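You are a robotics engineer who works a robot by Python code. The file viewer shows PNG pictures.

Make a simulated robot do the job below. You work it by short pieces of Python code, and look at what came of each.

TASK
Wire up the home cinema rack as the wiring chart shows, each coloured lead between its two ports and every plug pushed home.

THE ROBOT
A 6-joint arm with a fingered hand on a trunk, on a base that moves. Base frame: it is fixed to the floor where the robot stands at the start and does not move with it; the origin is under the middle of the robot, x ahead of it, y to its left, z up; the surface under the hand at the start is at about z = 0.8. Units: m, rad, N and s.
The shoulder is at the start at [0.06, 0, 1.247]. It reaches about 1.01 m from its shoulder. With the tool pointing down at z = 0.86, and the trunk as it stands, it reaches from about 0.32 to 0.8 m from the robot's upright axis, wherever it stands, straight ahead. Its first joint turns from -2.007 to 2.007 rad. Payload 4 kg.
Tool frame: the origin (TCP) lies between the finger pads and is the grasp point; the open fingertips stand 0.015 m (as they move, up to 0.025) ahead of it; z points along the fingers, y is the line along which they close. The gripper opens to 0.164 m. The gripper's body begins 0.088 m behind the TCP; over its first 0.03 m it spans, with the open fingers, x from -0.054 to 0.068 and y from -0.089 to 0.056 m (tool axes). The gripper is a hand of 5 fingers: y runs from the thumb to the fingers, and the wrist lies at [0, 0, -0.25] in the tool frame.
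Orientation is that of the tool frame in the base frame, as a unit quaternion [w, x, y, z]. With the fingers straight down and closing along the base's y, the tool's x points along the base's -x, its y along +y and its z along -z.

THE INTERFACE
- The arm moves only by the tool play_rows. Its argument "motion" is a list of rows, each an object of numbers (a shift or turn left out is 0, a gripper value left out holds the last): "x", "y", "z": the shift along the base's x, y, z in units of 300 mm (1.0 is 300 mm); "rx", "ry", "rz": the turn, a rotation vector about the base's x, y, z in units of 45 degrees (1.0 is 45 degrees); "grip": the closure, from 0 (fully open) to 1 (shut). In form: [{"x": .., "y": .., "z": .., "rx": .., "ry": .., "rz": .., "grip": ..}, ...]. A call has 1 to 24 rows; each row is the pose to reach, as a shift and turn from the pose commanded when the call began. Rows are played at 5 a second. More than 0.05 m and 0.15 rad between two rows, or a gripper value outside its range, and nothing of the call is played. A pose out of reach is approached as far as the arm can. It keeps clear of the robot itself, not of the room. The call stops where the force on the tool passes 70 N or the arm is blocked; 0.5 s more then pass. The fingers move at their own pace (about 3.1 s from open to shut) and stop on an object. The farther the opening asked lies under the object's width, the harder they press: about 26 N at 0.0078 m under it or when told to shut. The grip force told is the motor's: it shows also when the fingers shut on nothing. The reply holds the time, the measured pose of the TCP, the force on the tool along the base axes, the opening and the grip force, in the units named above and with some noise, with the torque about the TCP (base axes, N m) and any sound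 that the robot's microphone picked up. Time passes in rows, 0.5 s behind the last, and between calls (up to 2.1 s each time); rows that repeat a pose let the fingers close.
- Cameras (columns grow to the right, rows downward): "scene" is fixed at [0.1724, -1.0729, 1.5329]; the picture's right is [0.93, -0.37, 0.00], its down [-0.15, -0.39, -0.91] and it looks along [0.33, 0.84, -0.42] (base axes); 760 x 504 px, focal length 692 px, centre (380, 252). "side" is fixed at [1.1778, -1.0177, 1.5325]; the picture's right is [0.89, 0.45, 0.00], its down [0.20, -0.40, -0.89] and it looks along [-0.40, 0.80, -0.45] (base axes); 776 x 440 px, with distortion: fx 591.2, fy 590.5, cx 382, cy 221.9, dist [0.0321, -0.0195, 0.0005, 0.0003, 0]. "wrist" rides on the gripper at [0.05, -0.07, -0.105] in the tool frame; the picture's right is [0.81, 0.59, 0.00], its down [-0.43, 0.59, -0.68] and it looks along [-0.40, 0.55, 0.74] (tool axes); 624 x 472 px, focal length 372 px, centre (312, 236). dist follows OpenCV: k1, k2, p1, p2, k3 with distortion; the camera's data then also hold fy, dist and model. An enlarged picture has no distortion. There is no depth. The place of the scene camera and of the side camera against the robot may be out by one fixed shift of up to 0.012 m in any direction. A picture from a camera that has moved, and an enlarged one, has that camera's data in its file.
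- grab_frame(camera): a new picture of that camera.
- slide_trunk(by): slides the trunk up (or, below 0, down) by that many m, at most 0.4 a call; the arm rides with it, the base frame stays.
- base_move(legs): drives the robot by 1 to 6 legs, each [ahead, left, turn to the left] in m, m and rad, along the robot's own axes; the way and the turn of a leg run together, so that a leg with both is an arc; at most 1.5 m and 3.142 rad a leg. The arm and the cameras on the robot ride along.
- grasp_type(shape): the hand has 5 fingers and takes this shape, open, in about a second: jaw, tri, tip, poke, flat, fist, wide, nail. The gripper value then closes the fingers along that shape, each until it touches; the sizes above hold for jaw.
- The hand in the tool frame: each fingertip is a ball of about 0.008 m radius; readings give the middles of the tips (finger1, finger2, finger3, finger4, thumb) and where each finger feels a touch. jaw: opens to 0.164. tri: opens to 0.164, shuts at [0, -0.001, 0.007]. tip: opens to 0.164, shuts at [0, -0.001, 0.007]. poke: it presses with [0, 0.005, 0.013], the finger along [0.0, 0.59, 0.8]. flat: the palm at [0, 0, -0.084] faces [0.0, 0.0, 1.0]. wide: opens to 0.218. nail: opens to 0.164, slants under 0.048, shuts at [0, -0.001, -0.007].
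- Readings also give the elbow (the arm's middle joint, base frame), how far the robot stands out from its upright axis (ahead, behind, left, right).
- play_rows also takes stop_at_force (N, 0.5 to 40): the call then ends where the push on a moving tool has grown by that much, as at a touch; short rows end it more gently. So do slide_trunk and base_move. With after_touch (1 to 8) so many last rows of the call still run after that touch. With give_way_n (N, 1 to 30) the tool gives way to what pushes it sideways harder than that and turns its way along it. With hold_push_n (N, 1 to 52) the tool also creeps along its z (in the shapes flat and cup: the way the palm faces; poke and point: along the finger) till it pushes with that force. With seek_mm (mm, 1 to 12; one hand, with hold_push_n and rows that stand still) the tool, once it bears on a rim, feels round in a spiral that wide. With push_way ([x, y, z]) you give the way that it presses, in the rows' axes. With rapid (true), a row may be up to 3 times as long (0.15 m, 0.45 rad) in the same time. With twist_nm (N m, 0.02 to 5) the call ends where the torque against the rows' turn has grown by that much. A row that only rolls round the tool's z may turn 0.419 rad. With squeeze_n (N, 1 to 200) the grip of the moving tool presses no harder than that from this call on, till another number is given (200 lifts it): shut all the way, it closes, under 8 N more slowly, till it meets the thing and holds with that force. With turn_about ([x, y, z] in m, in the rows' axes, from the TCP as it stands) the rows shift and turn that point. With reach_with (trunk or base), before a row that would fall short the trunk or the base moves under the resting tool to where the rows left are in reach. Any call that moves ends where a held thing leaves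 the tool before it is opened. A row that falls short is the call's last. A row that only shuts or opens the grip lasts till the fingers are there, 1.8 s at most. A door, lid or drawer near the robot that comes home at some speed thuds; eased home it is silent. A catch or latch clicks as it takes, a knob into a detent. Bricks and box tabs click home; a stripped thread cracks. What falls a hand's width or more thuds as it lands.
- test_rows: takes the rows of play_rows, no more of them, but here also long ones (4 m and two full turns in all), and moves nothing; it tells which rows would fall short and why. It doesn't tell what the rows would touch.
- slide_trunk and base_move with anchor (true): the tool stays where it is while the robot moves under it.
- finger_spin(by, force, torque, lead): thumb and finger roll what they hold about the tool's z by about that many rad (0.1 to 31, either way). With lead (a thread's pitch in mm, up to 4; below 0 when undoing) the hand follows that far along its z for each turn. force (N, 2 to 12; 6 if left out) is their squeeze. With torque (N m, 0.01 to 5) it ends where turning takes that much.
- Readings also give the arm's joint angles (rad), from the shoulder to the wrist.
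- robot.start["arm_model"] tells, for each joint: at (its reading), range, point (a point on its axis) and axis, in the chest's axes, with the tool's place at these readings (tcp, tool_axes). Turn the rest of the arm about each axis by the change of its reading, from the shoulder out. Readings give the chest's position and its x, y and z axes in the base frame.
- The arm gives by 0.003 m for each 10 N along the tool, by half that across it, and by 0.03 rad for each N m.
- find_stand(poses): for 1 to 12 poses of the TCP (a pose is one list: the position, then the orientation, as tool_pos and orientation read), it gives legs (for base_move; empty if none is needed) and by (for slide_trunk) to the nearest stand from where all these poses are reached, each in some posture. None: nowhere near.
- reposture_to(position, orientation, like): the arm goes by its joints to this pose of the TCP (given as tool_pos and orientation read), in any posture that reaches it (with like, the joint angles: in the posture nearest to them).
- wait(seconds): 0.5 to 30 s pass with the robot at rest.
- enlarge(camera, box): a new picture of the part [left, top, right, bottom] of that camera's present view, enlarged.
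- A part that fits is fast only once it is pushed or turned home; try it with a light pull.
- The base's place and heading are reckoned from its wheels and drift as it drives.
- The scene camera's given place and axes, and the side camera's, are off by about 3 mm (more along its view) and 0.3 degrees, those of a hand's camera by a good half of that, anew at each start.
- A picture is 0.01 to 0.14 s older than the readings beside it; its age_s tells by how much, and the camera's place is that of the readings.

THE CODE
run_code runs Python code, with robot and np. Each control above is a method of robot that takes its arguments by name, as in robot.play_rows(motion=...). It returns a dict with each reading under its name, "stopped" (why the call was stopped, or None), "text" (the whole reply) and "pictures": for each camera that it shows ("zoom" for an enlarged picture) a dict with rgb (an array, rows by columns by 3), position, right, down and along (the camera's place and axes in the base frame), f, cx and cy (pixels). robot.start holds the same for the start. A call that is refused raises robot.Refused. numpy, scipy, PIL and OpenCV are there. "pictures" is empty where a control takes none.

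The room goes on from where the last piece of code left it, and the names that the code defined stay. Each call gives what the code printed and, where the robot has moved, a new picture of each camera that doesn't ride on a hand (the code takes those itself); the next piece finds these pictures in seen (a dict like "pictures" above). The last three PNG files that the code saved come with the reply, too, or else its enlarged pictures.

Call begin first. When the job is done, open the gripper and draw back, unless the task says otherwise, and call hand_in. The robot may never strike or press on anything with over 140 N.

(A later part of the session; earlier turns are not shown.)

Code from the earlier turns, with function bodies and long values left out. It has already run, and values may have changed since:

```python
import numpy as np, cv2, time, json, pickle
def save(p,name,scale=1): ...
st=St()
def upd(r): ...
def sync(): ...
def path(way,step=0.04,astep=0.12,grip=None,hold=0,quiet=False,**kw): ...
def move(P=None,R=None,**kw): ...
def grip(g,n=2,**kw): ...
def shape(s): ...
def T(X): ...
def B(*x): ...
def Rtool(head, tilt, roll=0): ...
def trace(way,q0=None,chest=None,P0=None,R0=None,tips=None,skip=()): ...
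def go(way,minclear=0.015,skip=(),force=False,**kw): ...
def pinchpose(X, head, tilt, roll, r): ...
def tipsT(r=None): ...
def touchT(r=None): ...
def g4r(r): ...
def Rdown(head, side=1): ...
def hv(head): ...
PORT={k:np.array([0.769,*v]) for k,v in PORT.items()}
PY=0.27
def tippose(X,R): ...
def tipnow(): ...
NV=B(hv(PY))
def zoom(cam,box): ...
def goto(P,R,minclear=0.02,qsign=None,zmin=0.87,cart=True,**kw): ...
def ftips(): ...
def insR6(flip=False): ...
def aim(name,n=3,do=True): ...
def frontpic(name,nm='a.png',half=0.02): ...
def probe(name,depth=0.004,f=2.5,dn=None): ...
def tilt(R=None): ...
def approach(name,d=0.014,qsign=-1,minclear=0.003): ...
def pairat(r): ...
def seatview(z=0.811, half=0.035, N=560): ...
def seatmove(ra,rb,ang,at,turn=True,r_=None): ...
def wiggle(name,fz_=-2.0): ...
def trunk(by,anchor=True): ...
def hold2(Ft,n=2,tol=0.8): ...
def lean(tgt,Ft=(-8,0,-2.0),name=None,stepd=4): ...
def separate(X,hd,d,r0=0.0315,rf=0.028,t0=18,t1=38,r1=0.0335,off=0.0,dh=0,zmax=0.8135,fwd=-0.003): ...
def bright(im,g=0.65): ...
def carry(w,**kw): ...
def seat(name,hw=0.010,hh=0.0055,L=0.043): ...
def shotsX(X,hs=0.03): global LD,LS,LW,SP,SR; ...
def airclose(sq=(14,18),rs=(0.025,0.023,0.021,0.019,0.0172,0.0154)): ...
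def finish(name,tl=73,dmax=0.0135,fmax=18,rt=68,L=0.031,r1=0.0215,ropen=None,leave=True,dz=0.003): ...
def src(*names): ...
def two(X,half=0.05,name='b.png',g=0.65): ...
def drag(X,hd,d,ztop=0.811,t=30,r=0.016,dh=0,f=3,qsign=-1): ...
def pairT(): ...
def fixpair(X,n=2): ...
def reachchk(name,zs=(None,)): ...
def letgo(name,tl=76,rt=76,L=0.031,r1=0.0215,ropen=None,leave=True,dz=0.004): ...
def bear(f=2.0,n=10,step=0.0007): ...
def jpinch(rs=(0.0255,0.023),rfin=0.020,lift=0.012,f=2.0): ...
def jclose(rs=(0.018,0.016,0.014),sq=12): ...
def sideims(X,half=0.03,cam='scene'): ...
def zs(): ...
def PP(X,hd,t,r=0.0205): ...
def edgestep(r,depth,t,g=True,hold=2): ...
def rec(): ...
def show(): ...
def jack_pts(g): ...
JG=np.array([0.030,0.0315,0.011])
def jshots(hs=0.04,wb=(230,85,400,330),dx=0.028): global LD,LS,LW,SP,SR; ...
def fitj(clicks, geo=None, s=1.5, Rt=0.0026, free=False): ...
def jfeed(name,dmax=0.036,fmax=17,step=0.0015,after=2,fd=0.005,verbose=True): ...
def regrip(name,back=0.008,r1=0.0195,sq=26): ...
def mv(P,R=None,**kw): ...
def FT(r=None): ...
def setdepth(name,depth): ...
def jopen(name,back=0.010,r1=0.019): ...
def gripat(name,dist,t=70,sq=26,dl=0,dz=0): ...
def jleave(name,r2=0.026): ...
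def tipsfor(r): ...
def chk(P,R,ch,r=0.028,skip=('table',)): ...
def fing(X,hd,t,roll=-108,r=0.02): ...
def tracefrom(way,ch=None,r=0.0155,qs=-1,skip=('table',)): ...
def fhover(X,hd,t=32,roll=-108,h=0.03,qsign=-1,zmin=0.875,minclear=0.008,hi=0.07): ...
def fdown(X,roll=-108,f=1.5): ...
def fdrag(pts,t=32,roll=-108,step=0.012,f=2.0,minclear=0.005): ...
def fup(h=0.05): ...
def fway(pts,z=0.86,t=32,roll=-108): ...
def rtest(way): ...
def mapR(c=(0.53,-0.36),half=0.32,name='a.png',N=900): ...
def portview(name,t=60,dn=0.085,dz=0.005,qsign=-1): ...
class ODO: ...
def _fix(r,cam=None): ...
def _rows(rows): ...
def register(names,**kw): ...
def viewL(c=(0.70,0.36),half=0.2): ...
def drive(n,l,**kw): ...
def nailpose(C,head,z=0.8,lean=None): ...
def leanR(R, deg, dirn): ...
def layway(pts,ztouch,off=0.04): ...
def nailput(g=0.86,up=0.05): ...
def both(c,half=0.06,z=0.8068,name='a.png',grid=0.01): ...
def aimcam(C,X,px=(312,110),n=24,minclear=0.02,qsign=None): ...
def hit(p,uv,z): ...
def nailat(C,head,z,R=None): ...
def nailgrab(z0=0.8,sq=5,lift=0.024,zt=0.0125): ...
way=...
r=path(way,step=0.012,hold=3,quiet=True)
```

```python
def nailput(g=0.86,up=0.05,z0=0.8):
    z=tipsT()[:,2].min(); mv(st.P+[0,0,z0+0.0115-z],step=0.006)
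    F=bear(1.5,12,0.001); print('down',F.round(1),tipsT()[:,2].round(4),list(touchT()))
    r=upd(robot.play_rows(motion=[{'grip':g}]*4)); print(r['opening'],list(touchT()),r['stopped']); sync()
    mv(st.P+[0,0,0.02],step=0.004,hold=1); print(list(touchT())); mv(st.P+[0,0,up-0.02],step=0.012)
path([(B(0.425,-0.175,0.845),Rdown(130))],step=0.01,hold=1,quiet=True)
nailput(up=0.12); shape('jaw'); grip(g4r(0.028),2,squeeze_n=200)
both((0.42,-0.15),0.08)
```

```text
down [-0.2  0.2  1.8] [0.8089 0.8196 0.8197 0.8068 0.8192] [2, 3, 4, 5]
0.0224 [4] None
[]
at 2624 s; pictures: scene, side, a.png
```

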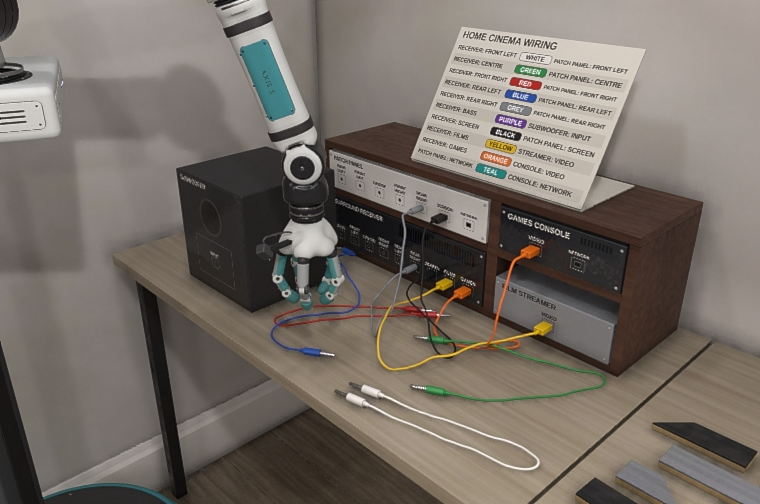

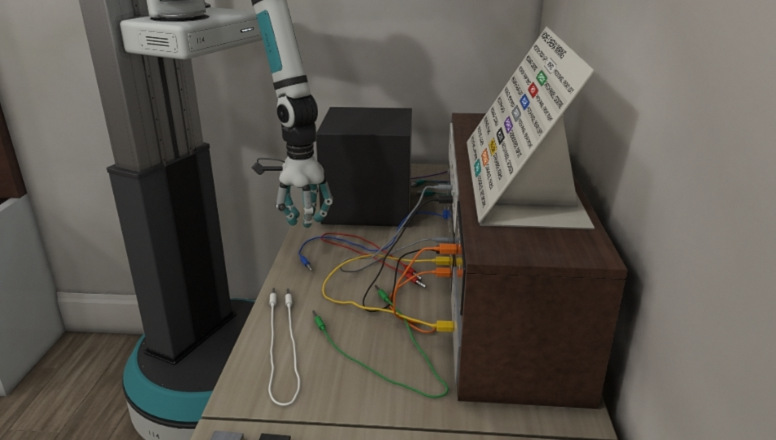

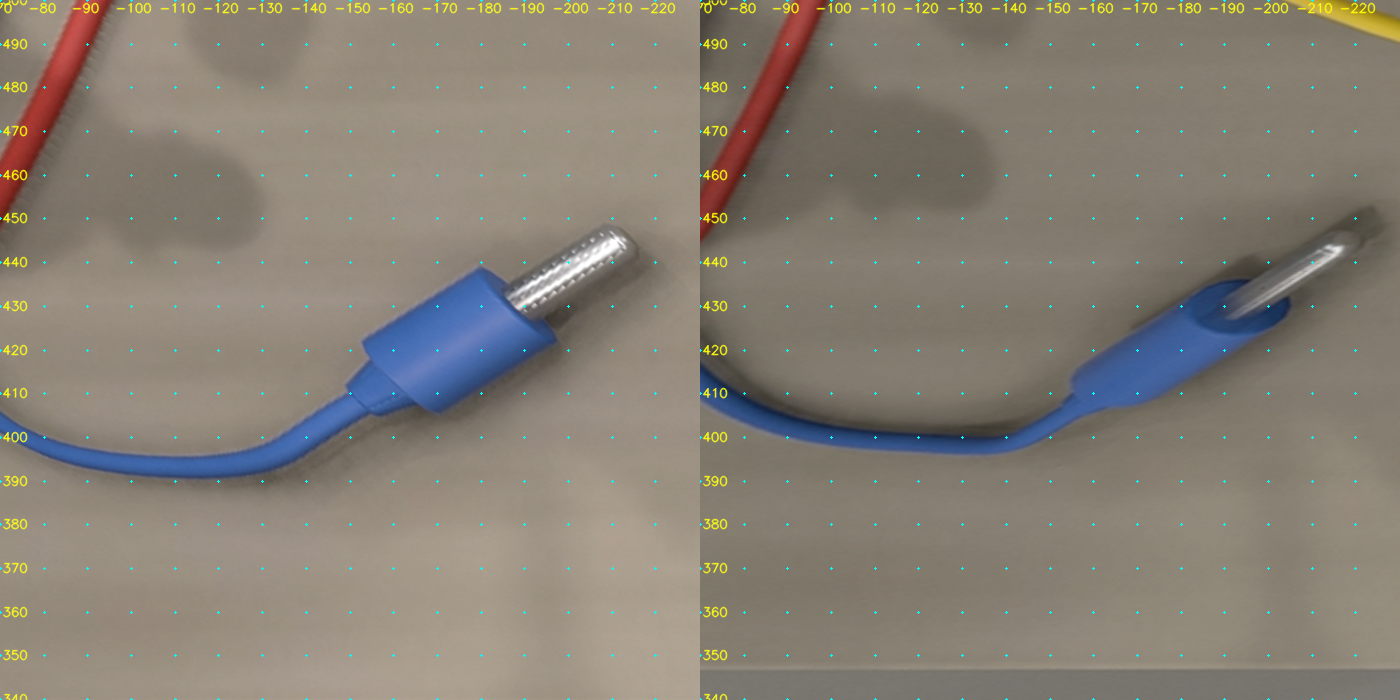

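```python
mv(st.P+B(0,-0.03,0.06),step=0.02)
P=B(0.52,-0.22,1.05); R=Rtool(0,60,-72); goto(P,R,qsign=-1,minclear=0.02,zmin=0.95,cart=False)
register(['pNET','pFR'])
print(st.r['joint angles'],T(st.P))
```

```text
pNET dl,dz [-4.07 -1.02] score 1.0 size [28.3  21.84]
pFR dl,dz [-2.68 -0.86] score 0.8 size [28.04 21.63]
shift T [0.8 3.  0. ] deg 0.45 res [-2.4  0.9  2.4 -0.9  0.8]
[0.201, 1.103, 0.0, 1.923, -0.63, -0.953, 1.96] [ 0.6227 -0.0644  1.0258]
at 2644 s; pictures: scene, side, 3059_zoom.png, 3065_zoom.png, 3068_zoom.png
```

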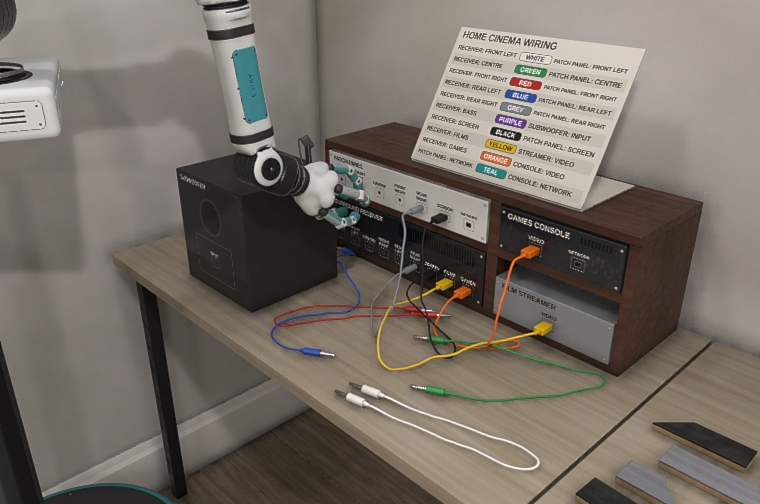

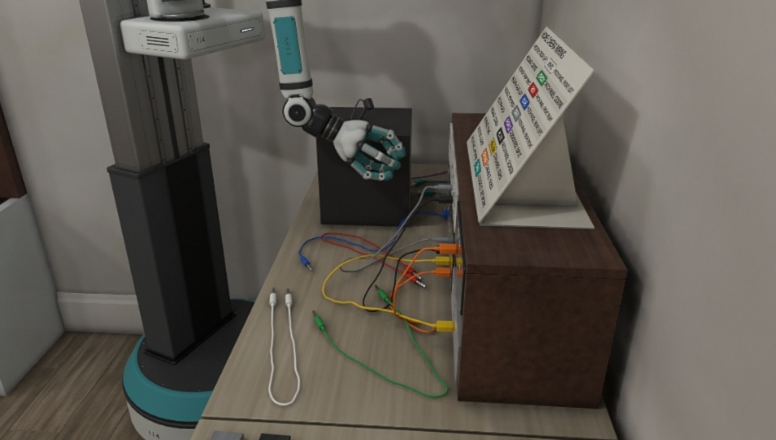

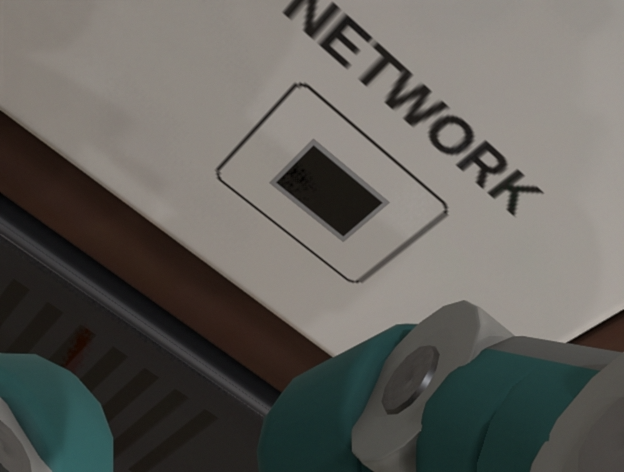

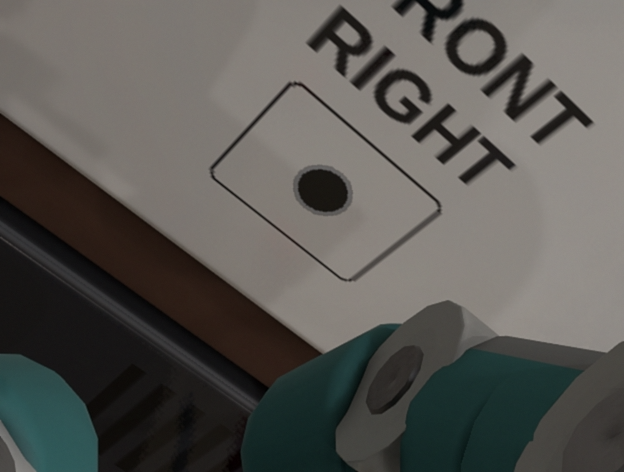

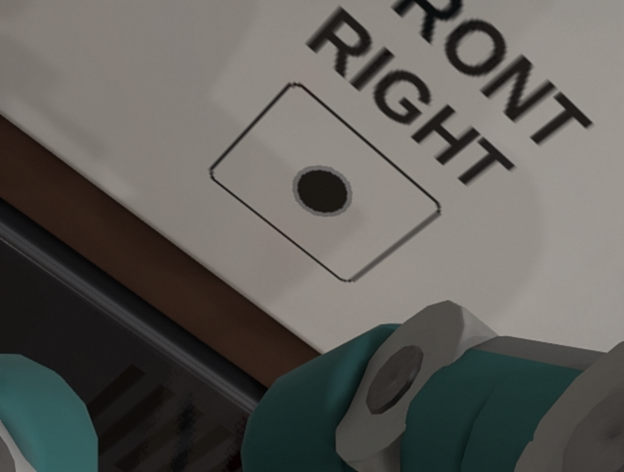

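```python
def hover2(rear,hd,t=39,at=0.0065,r0=0.028,h=0.012,pre=(0,0,0.08),cart=True):
    X=np.array([rear[0],rear[1],0])+hv(hd)*at; P,R=pinchpose(B(X[0],X[1],0.808),hd,t,-72,r0)
    if st.r['shape']!='jaw': shape('jaw')
    if abs(st.r['opening']-(2*r0-0.016))>0.003: grip(g4r(r0),2,squeeze_n=200)
    goto(P+B(pre),R,qsign=-1,minclear=0.01,zmin=0.875,cart=cart and st.r['joint angles'][5]<-0.2)
    go([(P+[0,0,0.04],R),(P+[0,0,h],R)],step=0.012,hold=2,minclear=0.004,skip=('table',))
    save(bright(seatview(0.8068)),'a.png'); print(pairT(),st.r['joint angles'])
hover2((0.413,-0.1625),-57)
```

```text
[ 0.416  -0.1666  0.8205] [0.258, 1.414, 0.0, 1.833, 0.323, -0.784, 1.932]
at 2649 s; pictures: scene, side, a.png
```

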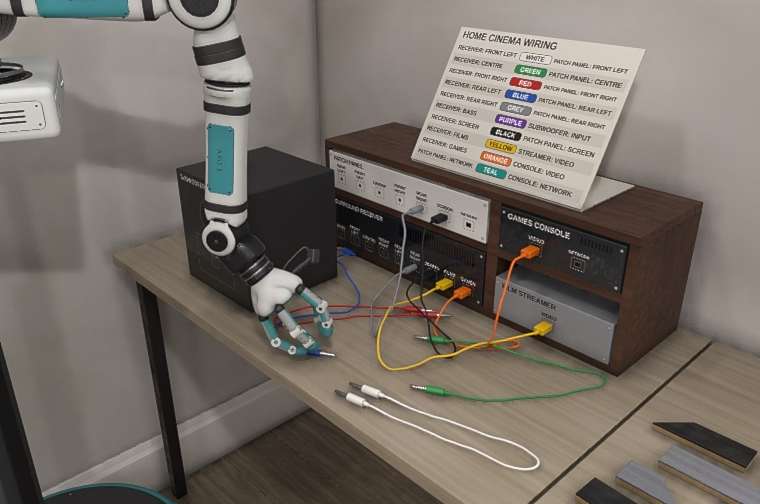

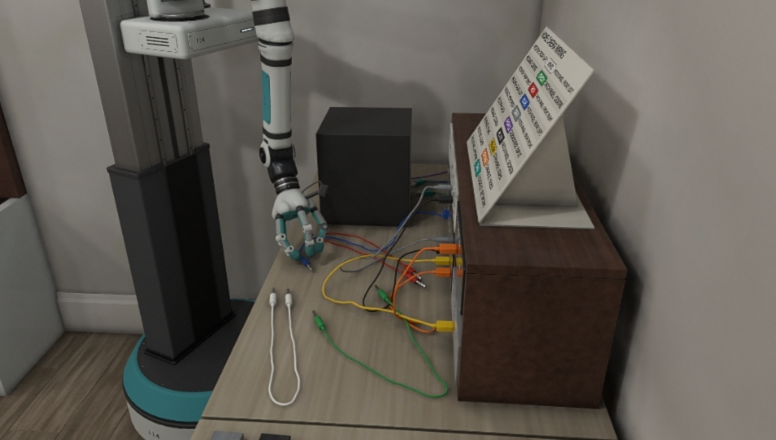

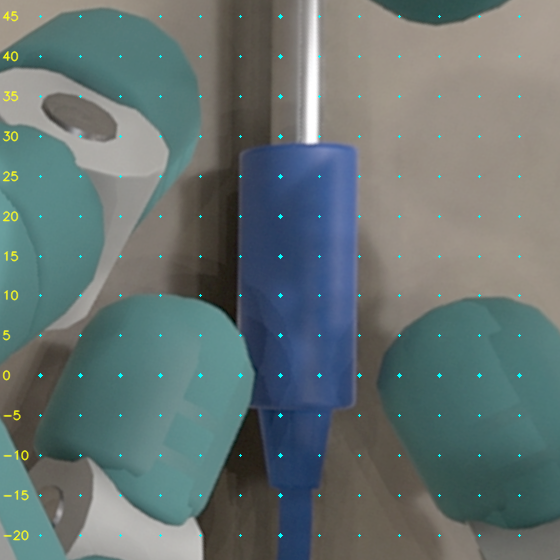

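```python
seatmove(-0.004,-0.0022,-0.4,0.0065)
jpinch(rs=(0.0255,),rfin=0.021,lift=0.008)
X=PORT['rRL']
way=[PP((0.43,-0.155,0.835),-35,39,0.021),PP((0.48,-0.10,0.845),-5,39,0.021),PP((0.58,-0.065,0.848),0,39,0.021),PP((X[0]-0.057-0.025,X[1],0.847),PY,39,0.021)]
print(trace(way,skip=('table',)))
carry(way,minclear=0.004,skip=('table',),step=0.012,hold=2); print(touchT())
two((0.72,X[1],0.85),0.05); save(bright(zoom('wrist',[180,90,440,287])['rgb']),'a.png')
```

```text
[-0.4  0.2  4.1] [0.8097 0.8094] {3: [0.4033, -0.1773, 0.8001], 4: [0.4286, -0.161, 0.8013]}
0.0255 [ 0.7 -0.7  2.4] [0.8081 0.8079] {3: [0.4033, -0.1776, 0.7993], 4: [0.4282, -0.1618, 0.8]}
lift {3: [0.4119, -0.1776, 0.8151], 4: [0.4237, -0.1688, 0.8161]} [[20.6, -5.8, 5.9], [11.6, 16.7, 7.0], [-13.7, 18.6, 7.0], [-21.4, -6.3, 6.2], [0.3, -20.1, 5.4]]
{'q': array([ 0.06,  1.46,  0.  ,  1.33, -0.79, -0.39,  2.28]), 'margin': 0.61, 'maxstep': 0.07, 'err': 0.0, 'clear': {'sub': (0.01, 'cam'), 'rack': (0.04, 'knuckle'), 'pl_rRR': (0.025, 'tip')}}
{3: [0.6841, -0.0667, 0.8453], 4: [0.685, -0.0533, 0.8458]}
at 2671 s; pictures: scene, side, b.png, a.png
```

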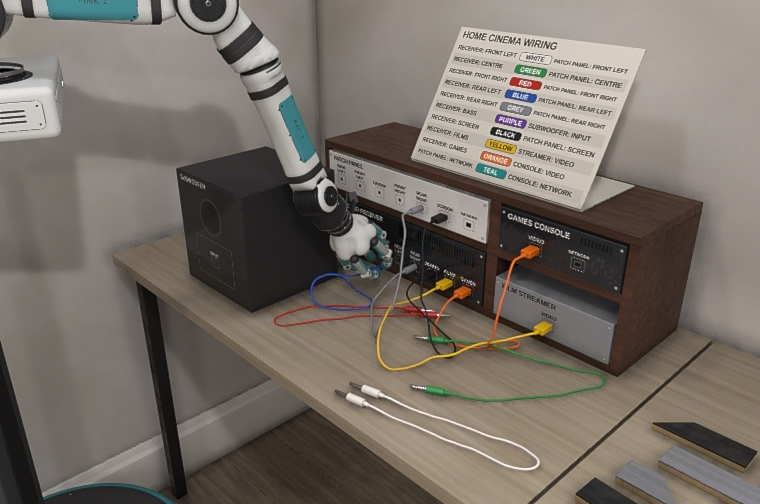

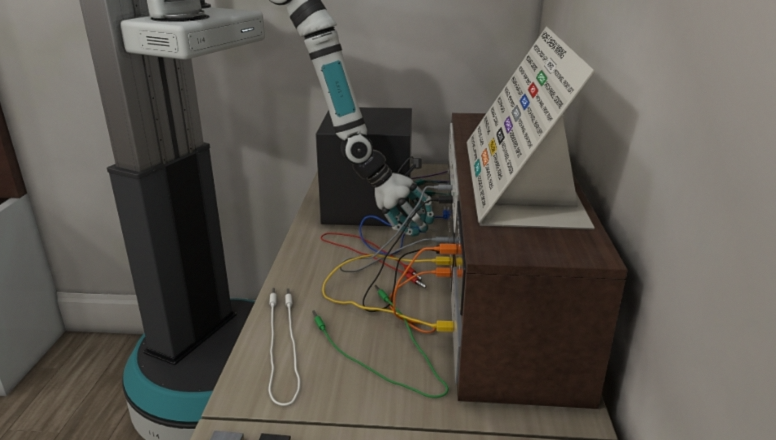

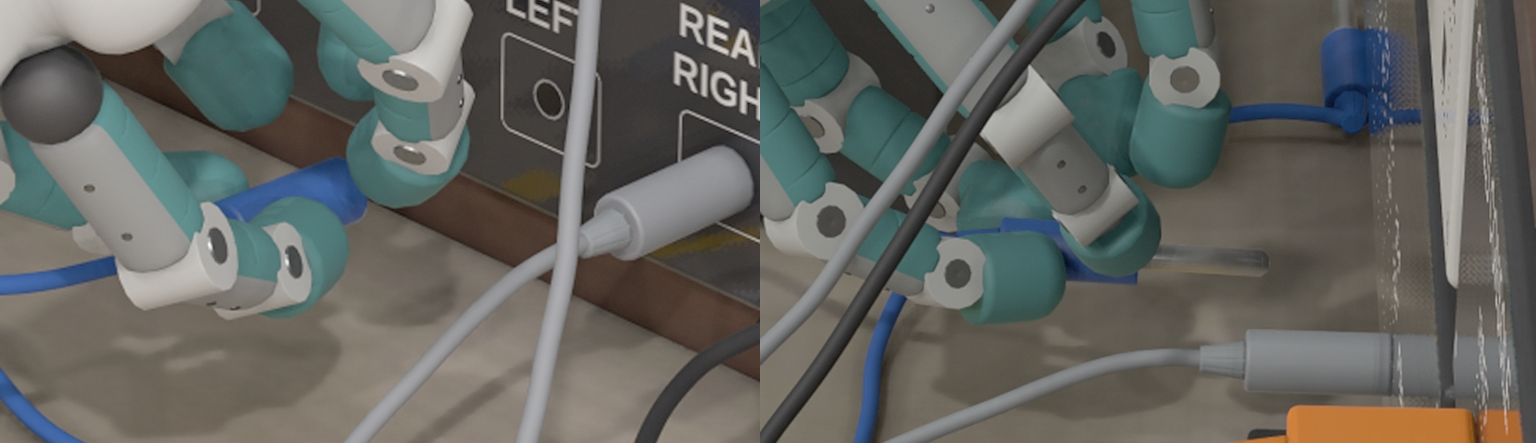

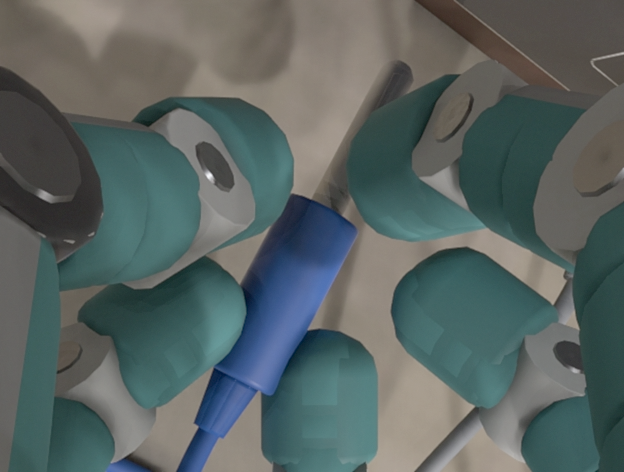

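```python
jshots(hs=0.045,wb=(230,85,400,330),dx=0.028)
print(JG)
```

```text
[0.03   0.0315 0.011 ]
at 2671 s; pictures: a.png
```

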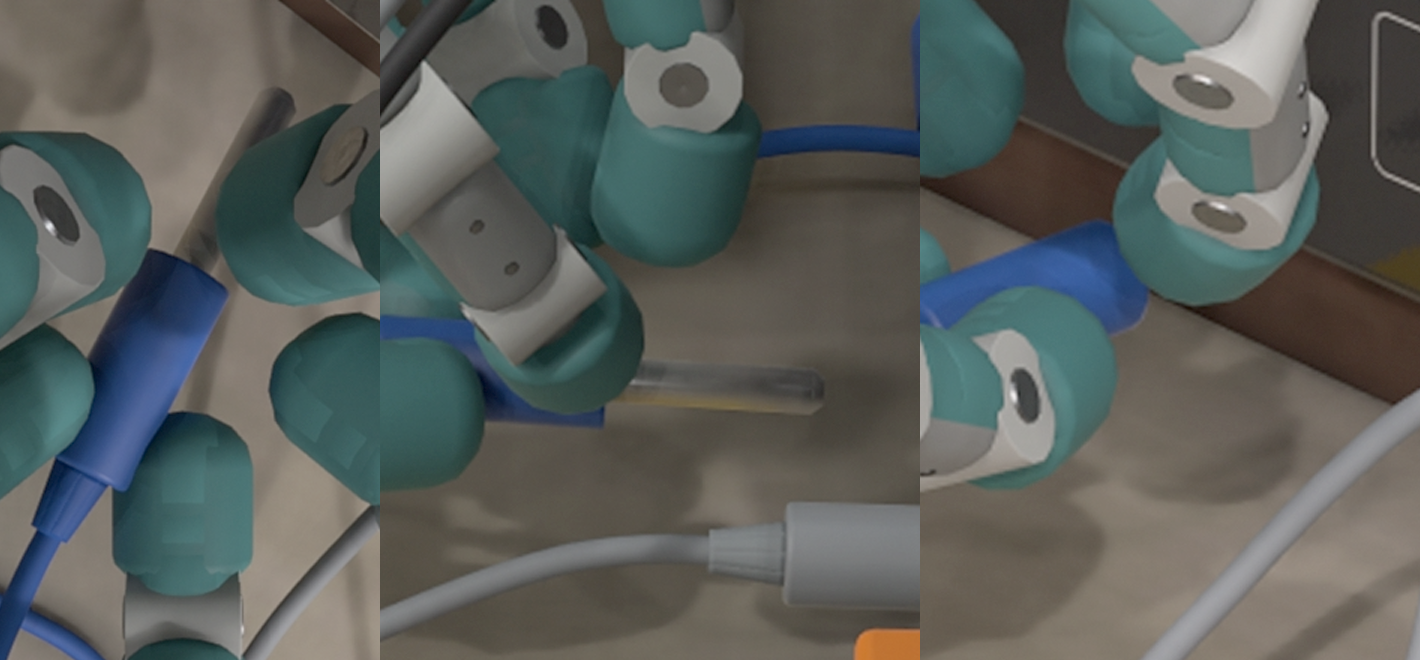

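```python
fitj({'w':{'T':(283,89),'f':(189.5,270),'r':(91,475),'e':(50,533)},'d':{'T':(826,392),'a':(640,381)},'s':{'a':(1119,271)}})
R=insR6(); print(tilt(R), T(R[:,2]).round(2)); 
for d in (0.012,-0.015):
    P,_=tippose(X-hv(PY)*d,R); print(d,trace([(P,R)],skip=('table',)), (T((P+(R@np.array(st.r['fingertips']).T).T))-X).round(4).tolist())
```

```text
tip T [ 0.742  -0.0602  0.8429] tool [ 0.0232 -0.0076  0.0453] d [ 0.7318 -0.2213  0.6445] yaw,pitch [-0.6 -1.1] sd [0.38 0.23 0.73] [0.4 0.6]
geo [30.  31.5 11. ] camshift [-0.3  0.6 -0.2 -0.5] res 3.9 1.04 ins tilt 40.2
tips behind pin tip [27.7 38.5 56.9 56.9 39.7]
40.16531492481287 [ 0.64  0.03 -0.76]
Traceback (most recent call last):
  File "code325", line 4, in <module>
    P,_=tippose(X-hv(PY)*d,R); print(d,trace([(P,R)],skip=('table',)), (T((P+(R@np.array(st.r['fingertips']).T).T))-X).round(4).tolist())
                                                                        ~^^^^^^^^^^^^^^^^^^^^^^^^^^^^^^^^^^^^^^^^^^
ValueError: matmul: Input operand 1 has a mismatch in its core dimension 0, with gufunc signature (n?,k),(k,m?)->(n?,m?) (size 5 is different from 3)
at 2671 s; pictures: none, as the robot has not moved
```

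```python
approach('rRL',d=0.008); print(touchT())
try: aim('rRL',n=1,do=False)
except Exception as e: print(e)
frontpic('rRL'); two(PORT['rRL']-[0.01,0,0],0.025)
```

```text
tilt 40.2 tip [-7.7  1.  -0.1]
{3: [0.7033, -0.0684, 0.8463], 4: [0.7029, -0.0541, 0.8459]}
aim dn,dl,dz [[9.0, -1.6, -0.4]] score 0.12 size [27.89 21.93]
at 2672 s; pictures: scene, side, a.png, b.png
```

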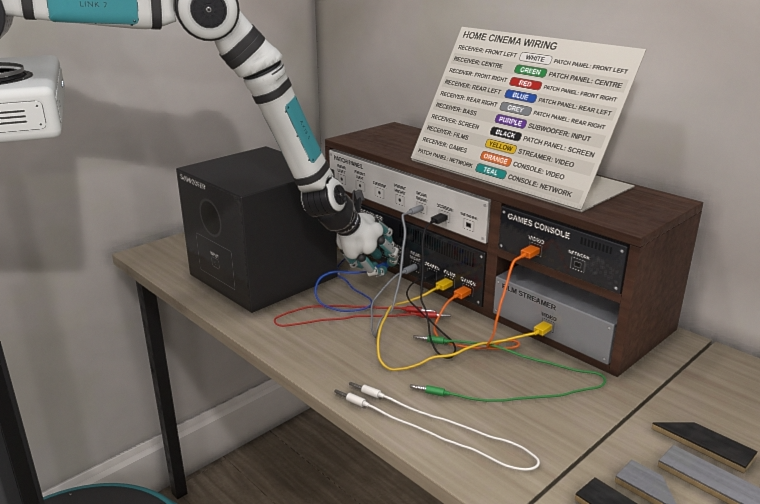

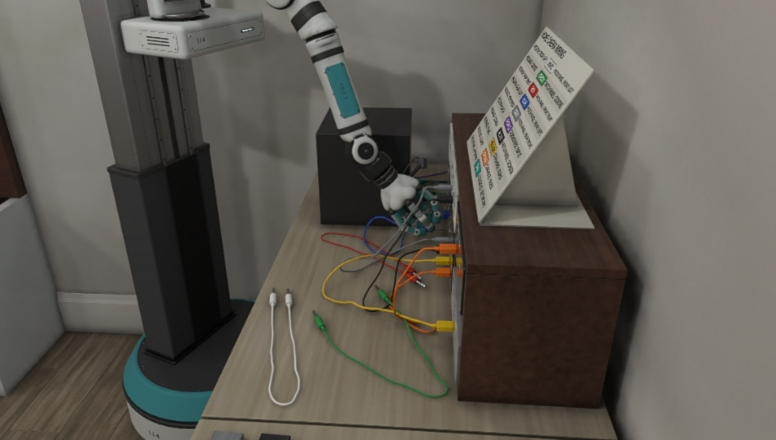

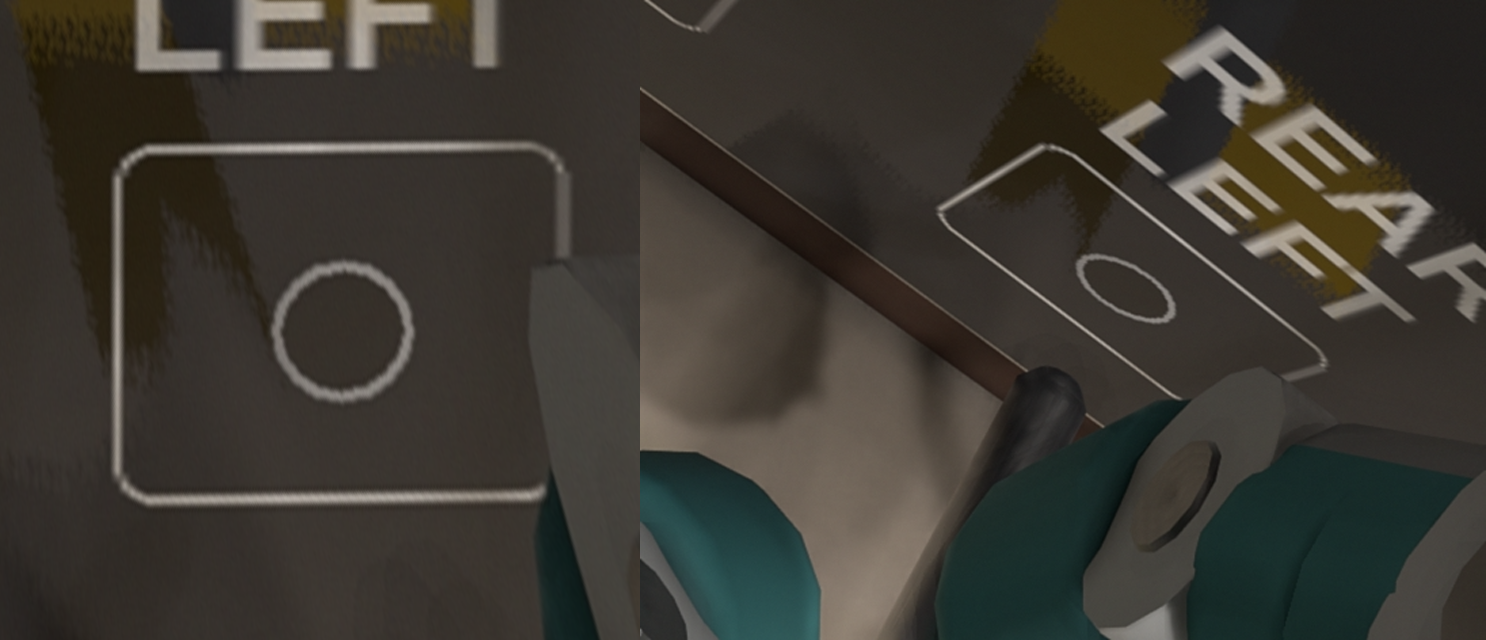

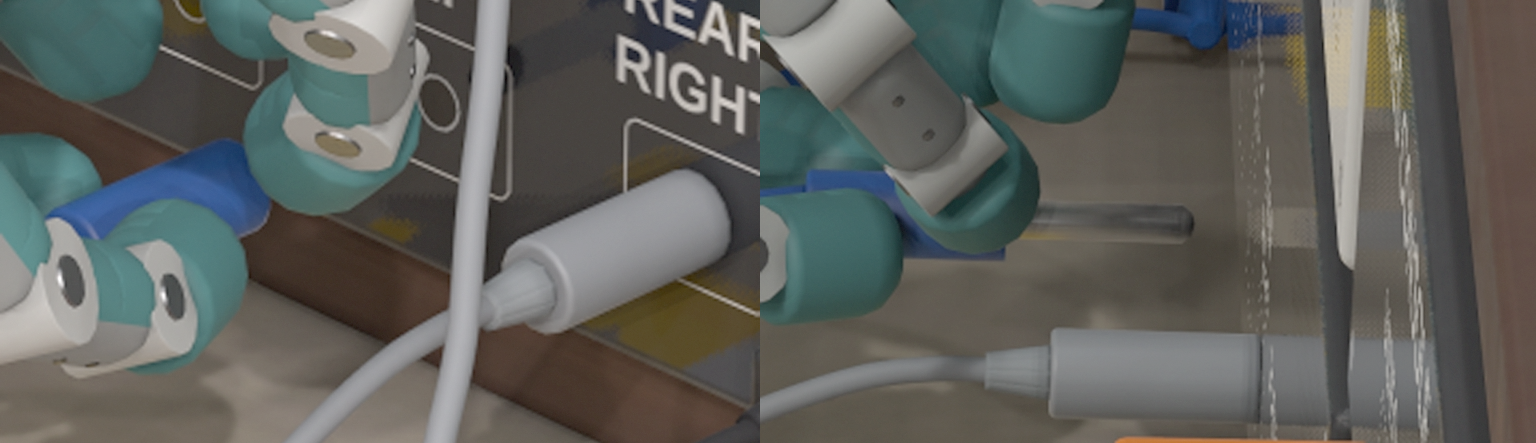

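```python
move(st.P+B(0,-0.0016,-0.0004),hold=2,quiet=True)
ok=probe('rRL',depth=0.005,f=1.2); print(touchT())
frontpic('rRL'); two(PORT['rRL']-[0.01,0,0],0.025)
```

```text
-3.0 [-0.4 -0.1 -0.2] [] | -2.0 [0.2 0.  0.1] [] | -1.0 [0.3 0.2 0. ] [] | -0.0 [ 0.1  0.4 -0.2] [] | 1.0 [ 0.2 -0.4 -0.2] [] | 2.0 [-0.1  0.1  0. ] [] | 3.0 [-0.1  0.1 -0.2] [] | 4.0 [ 0.1  0.2 -0.5] [] | 5.0 [0.  0.6 0. ] [] | free
{3: [0.7149, -0.0701, 0.8466], 4: [0.7146, -0.0562, 0.8474]}
at 2681 s; pictures: scene, side, a.png, b.png
```

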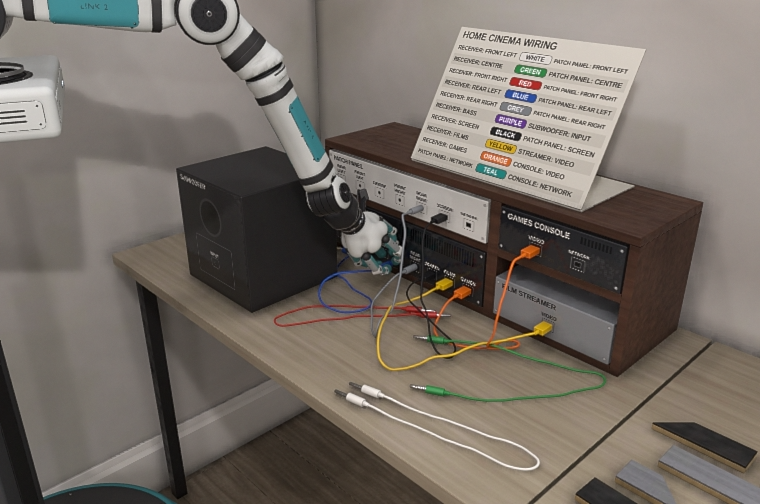

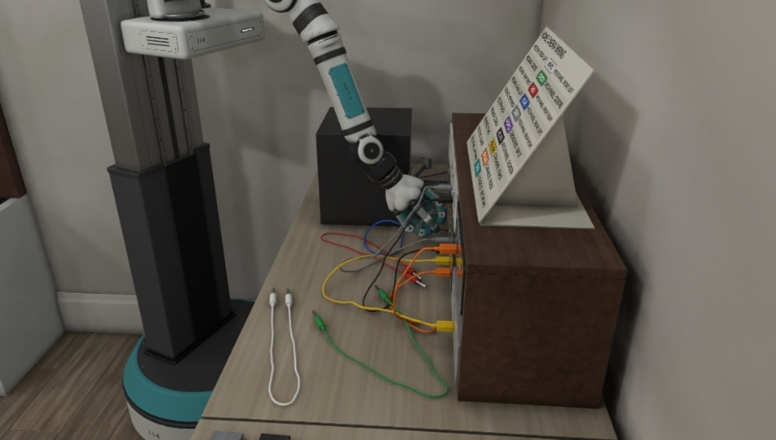

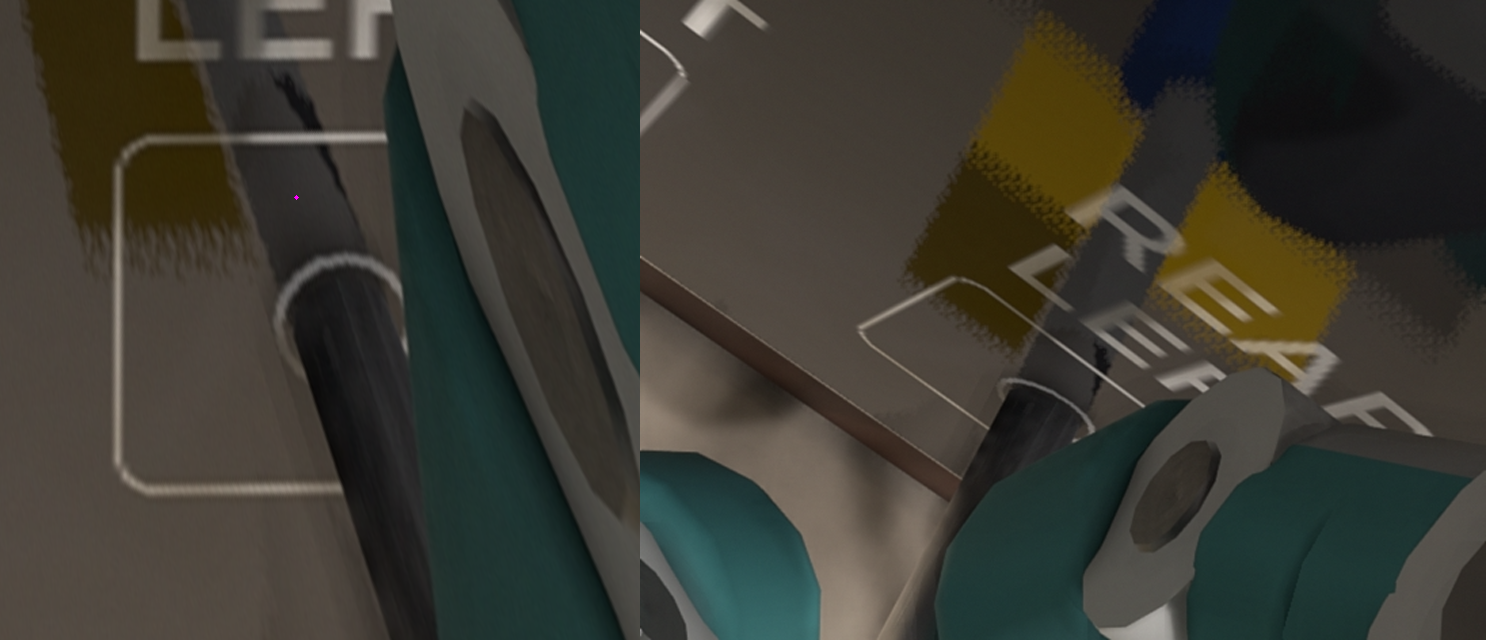

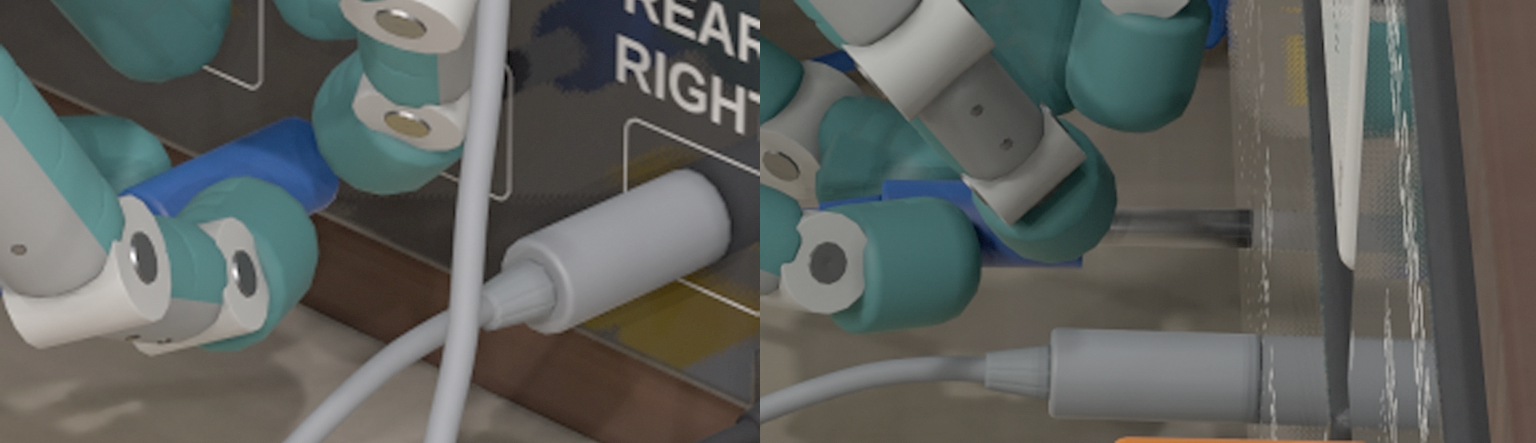

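```python
def wfeed(name,dmax=0.018,f=1.5,step=0.002):
    X=PORT[name]; o=[]
    for i in range(30):
        e=tipnow()-X
        if e[0]>dmax-0.0005: break
        r=move(st.P+NV*(step if e[0]<dmax-0.005 else 0.001),hold=2,quiet=True); F=T(r['mean force']); e=tipnow()-X
        o.append('%.1f %s %s'%(e[0]*1000,F.round(1).tolist(),list(touchT())))
        if -F[0]>f or 1 in touchT(): break
    print(' | '.join(o))
wfeed('rRL'); print(touchT()); two(PORT['rRL']-[0.02,0,0],0.03); save(bright(zoom('wrist',[180,90,440,287])['rgb']),'a.png')
```

```text
7.0 [0.3, -0.1, -0.4] [3, 4] | 7.7 [0.0, 0.0, -0.2] [3, 4] | 10.7 [-1.0, -0.3, -0.9] [3, 4] | 11.7 [-3.0, 0.3, 0.6] [3, 4]
{3: [0.7236, -0.0685, 0.8456], 4: [0.7219, -0.0551, 0.8455]}
at 2684 s; pictures: scene, side, b.png, a.png
```

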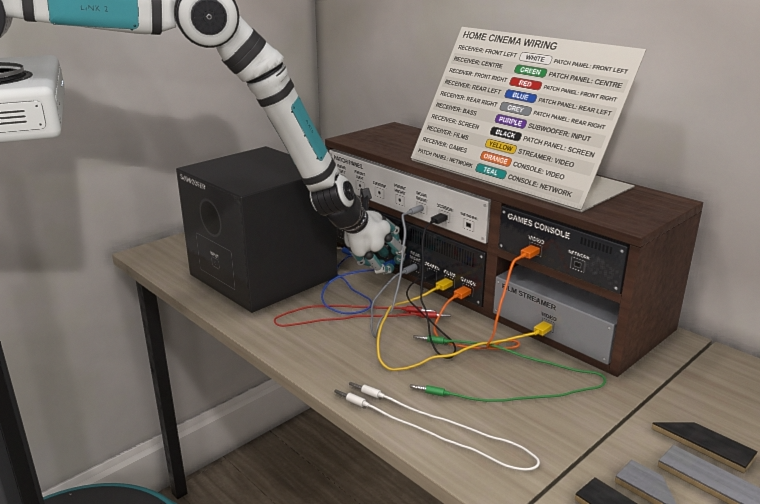

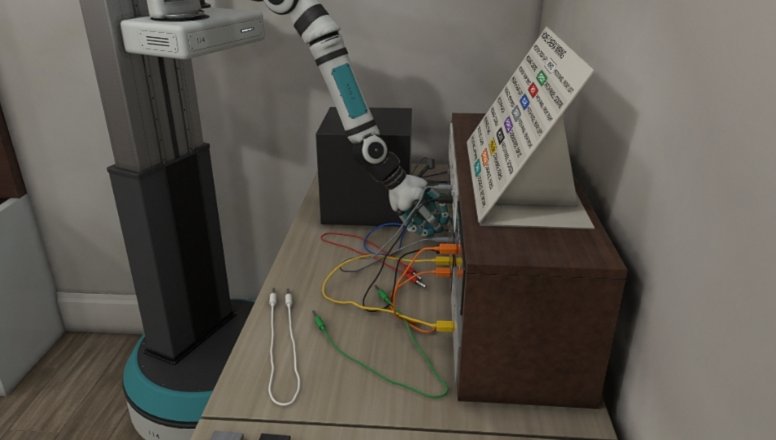

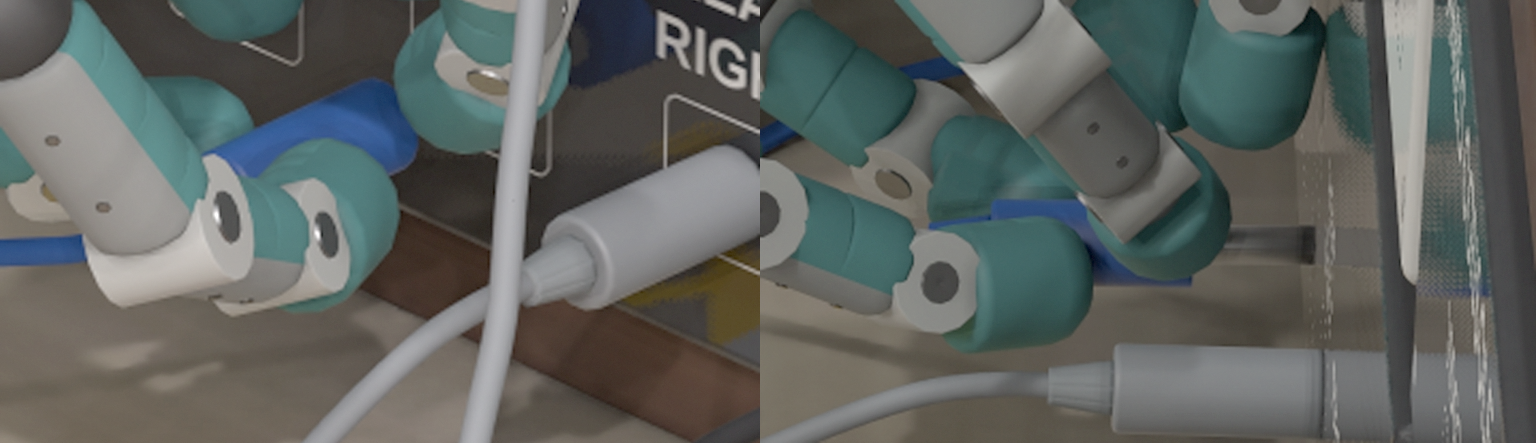

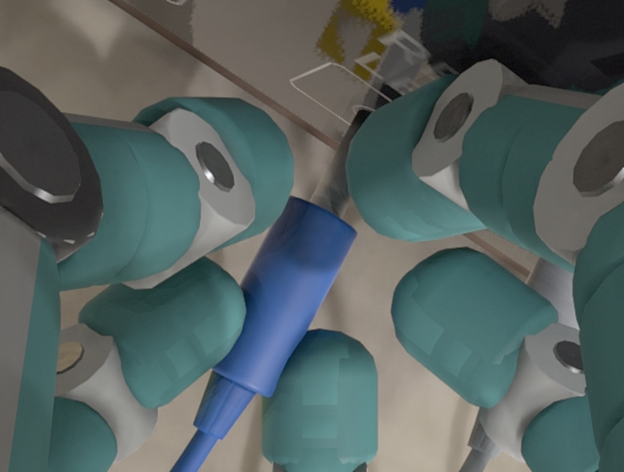

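```python
def leanpair(t,dn=0.0,r=0.021,step=0.05):
    sync(); C=st.P+st.R@pairat(r); tipw=st.P+st.R@st.tip; R=Rtool(PY,t,-72); P=C+NV*dn-R@pairat(r)
    tr=trace([(P,R)],skip=('table',)); print(tr['margin'],tr['clear'])
    if tr['margin']<0.02: raise Exception('range')
    r_=mv(P,R,step=0.003,astep=step); st.tip=R.T@(tipw+NV*dn-P); st.d=R.T@NV; print(t,FT().round(1),touchT(),r_['stopped'])
mv(st.P-NV*0.001); leanpair(47); wfeed('rRL',0.016); leanpair(55)
two(PORT['rRL']-[0.02,0,0],0.03); save(bright(zoom('wrist',[180,90,440,287])['rgb']),'a.png')
```

```text
0.68 {'sub': (0.026, 'cam'), 'rack': (0.007, 'knuckle'), 'pl_rRR': (0.017, 'tip'), 'pl_rSCR': (0.053, 'knuckle'), 'pl_pRR': (0.05, 'palm')}
47 [ 0.2 -0.2 -0.4] {3: [0.7216, -0.0691, 0.8463], 4: [0.722, -0.0553, 0.8469]} None
11.5 [-2.2, -0.4, -0.4] [3, 4]
0.73 {'sub': (0.014, 'cam'), 'rack': (0.011, 'tip'), 'pl_rRR': (0.018, 'tip'), 'pl_rSCR': (0.053, 'knuckle'), 'pl_pRR': (0.059, 'palm')}
55 [-1.7  0.1 -0.8] {3: [0.7221, -0.0692, 0.846], 4: [0.7221, -0.0551, 0.8458]} None
at 2689 s; pictures: scene, side, b.png, a.png
```

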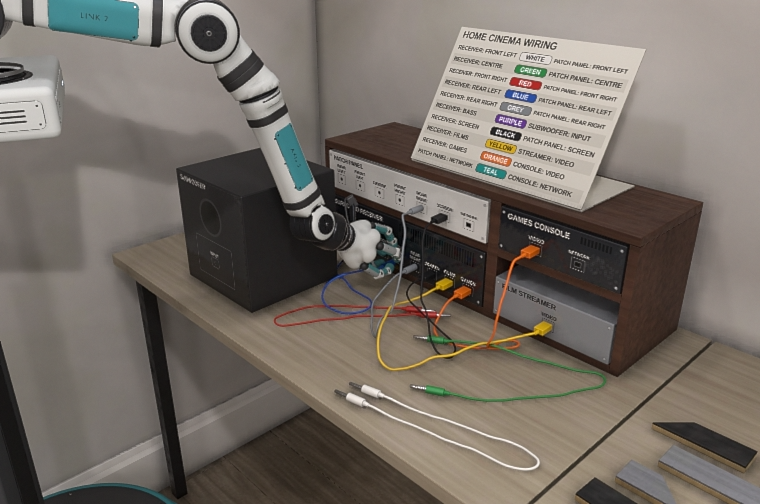

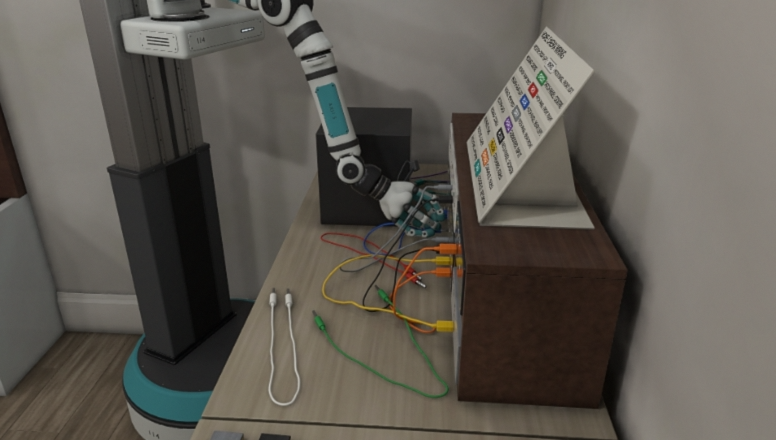

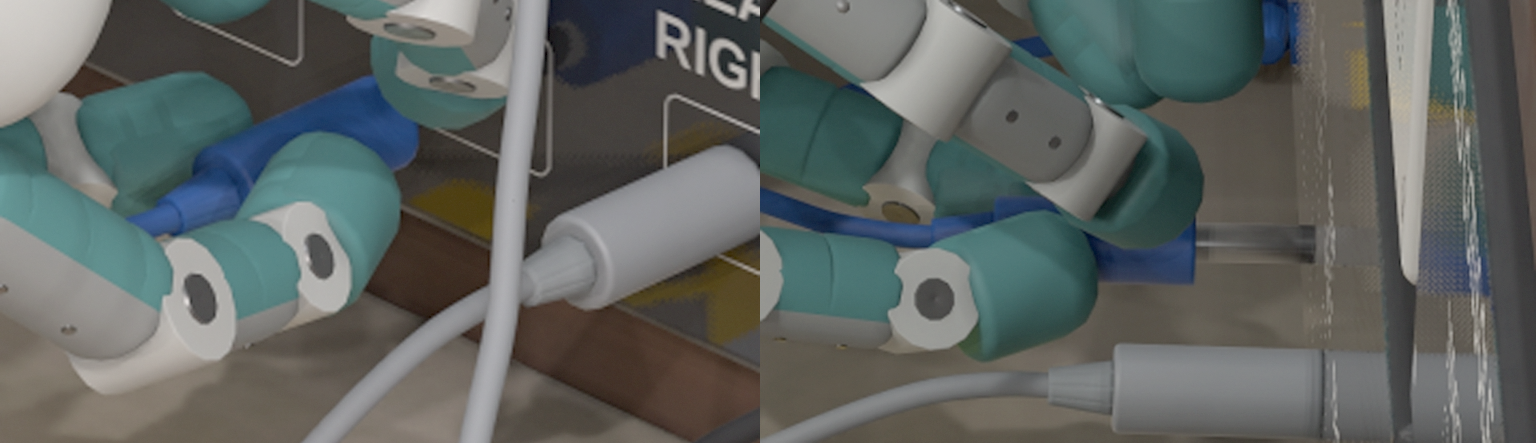

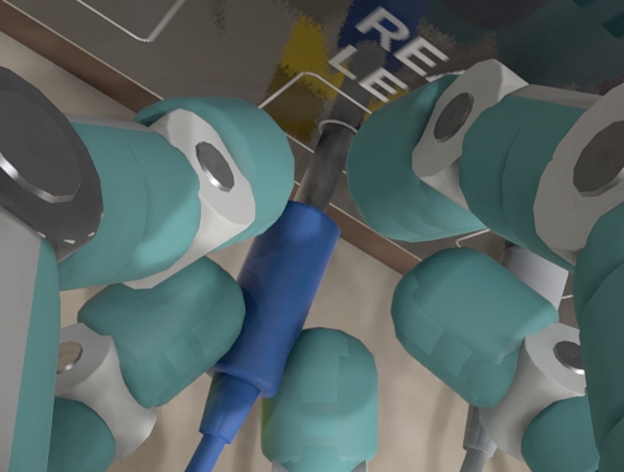

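```python
o=[]
for i in range(5):
    r=move(st.P+NV*0.001,hold=2,quiet=True); F=T(r['mean force']); e=tipnow()-X
    o.append('%.1f %s %s'%(e[0]*1000,F.round(1).tolist(),list(touchT())))
    if -F[0]>6: break
print(' | '.join(o)); print(touchT(),ftips())
two(PORT['rRL']-[0.02,0,0],0.03); save(bright(zoom('wrist',[180,90,440,287])['rgb']),'a.png')
```

```text
11.6 [-2.8, -0.1, -0.4] [3, 4] | 12.1 [-3.6, -0.0, -0.1] [3, 4] | 13.1 [-4.7, 0.2, 0.2] [3, 4] | 13.3 [-5.7, 0.2, 0.4] [3, 4] | 15.4 [-5.1, 0.0, 0.3] [3, 4]
{3: [0.7259, -0.0691, 0.8469], 4: [0.7261, -0.0555, 0.847]} [[20.6, -5.8, 5.9], [11.6, 16.7, 7.0], [-11.6, 17.3, 6.9], [-19.8, -6.2, 7.1], [0.3, -20.1, 5.4]]
at 2693 s; pictures: scene, side, b.png, a.png
```

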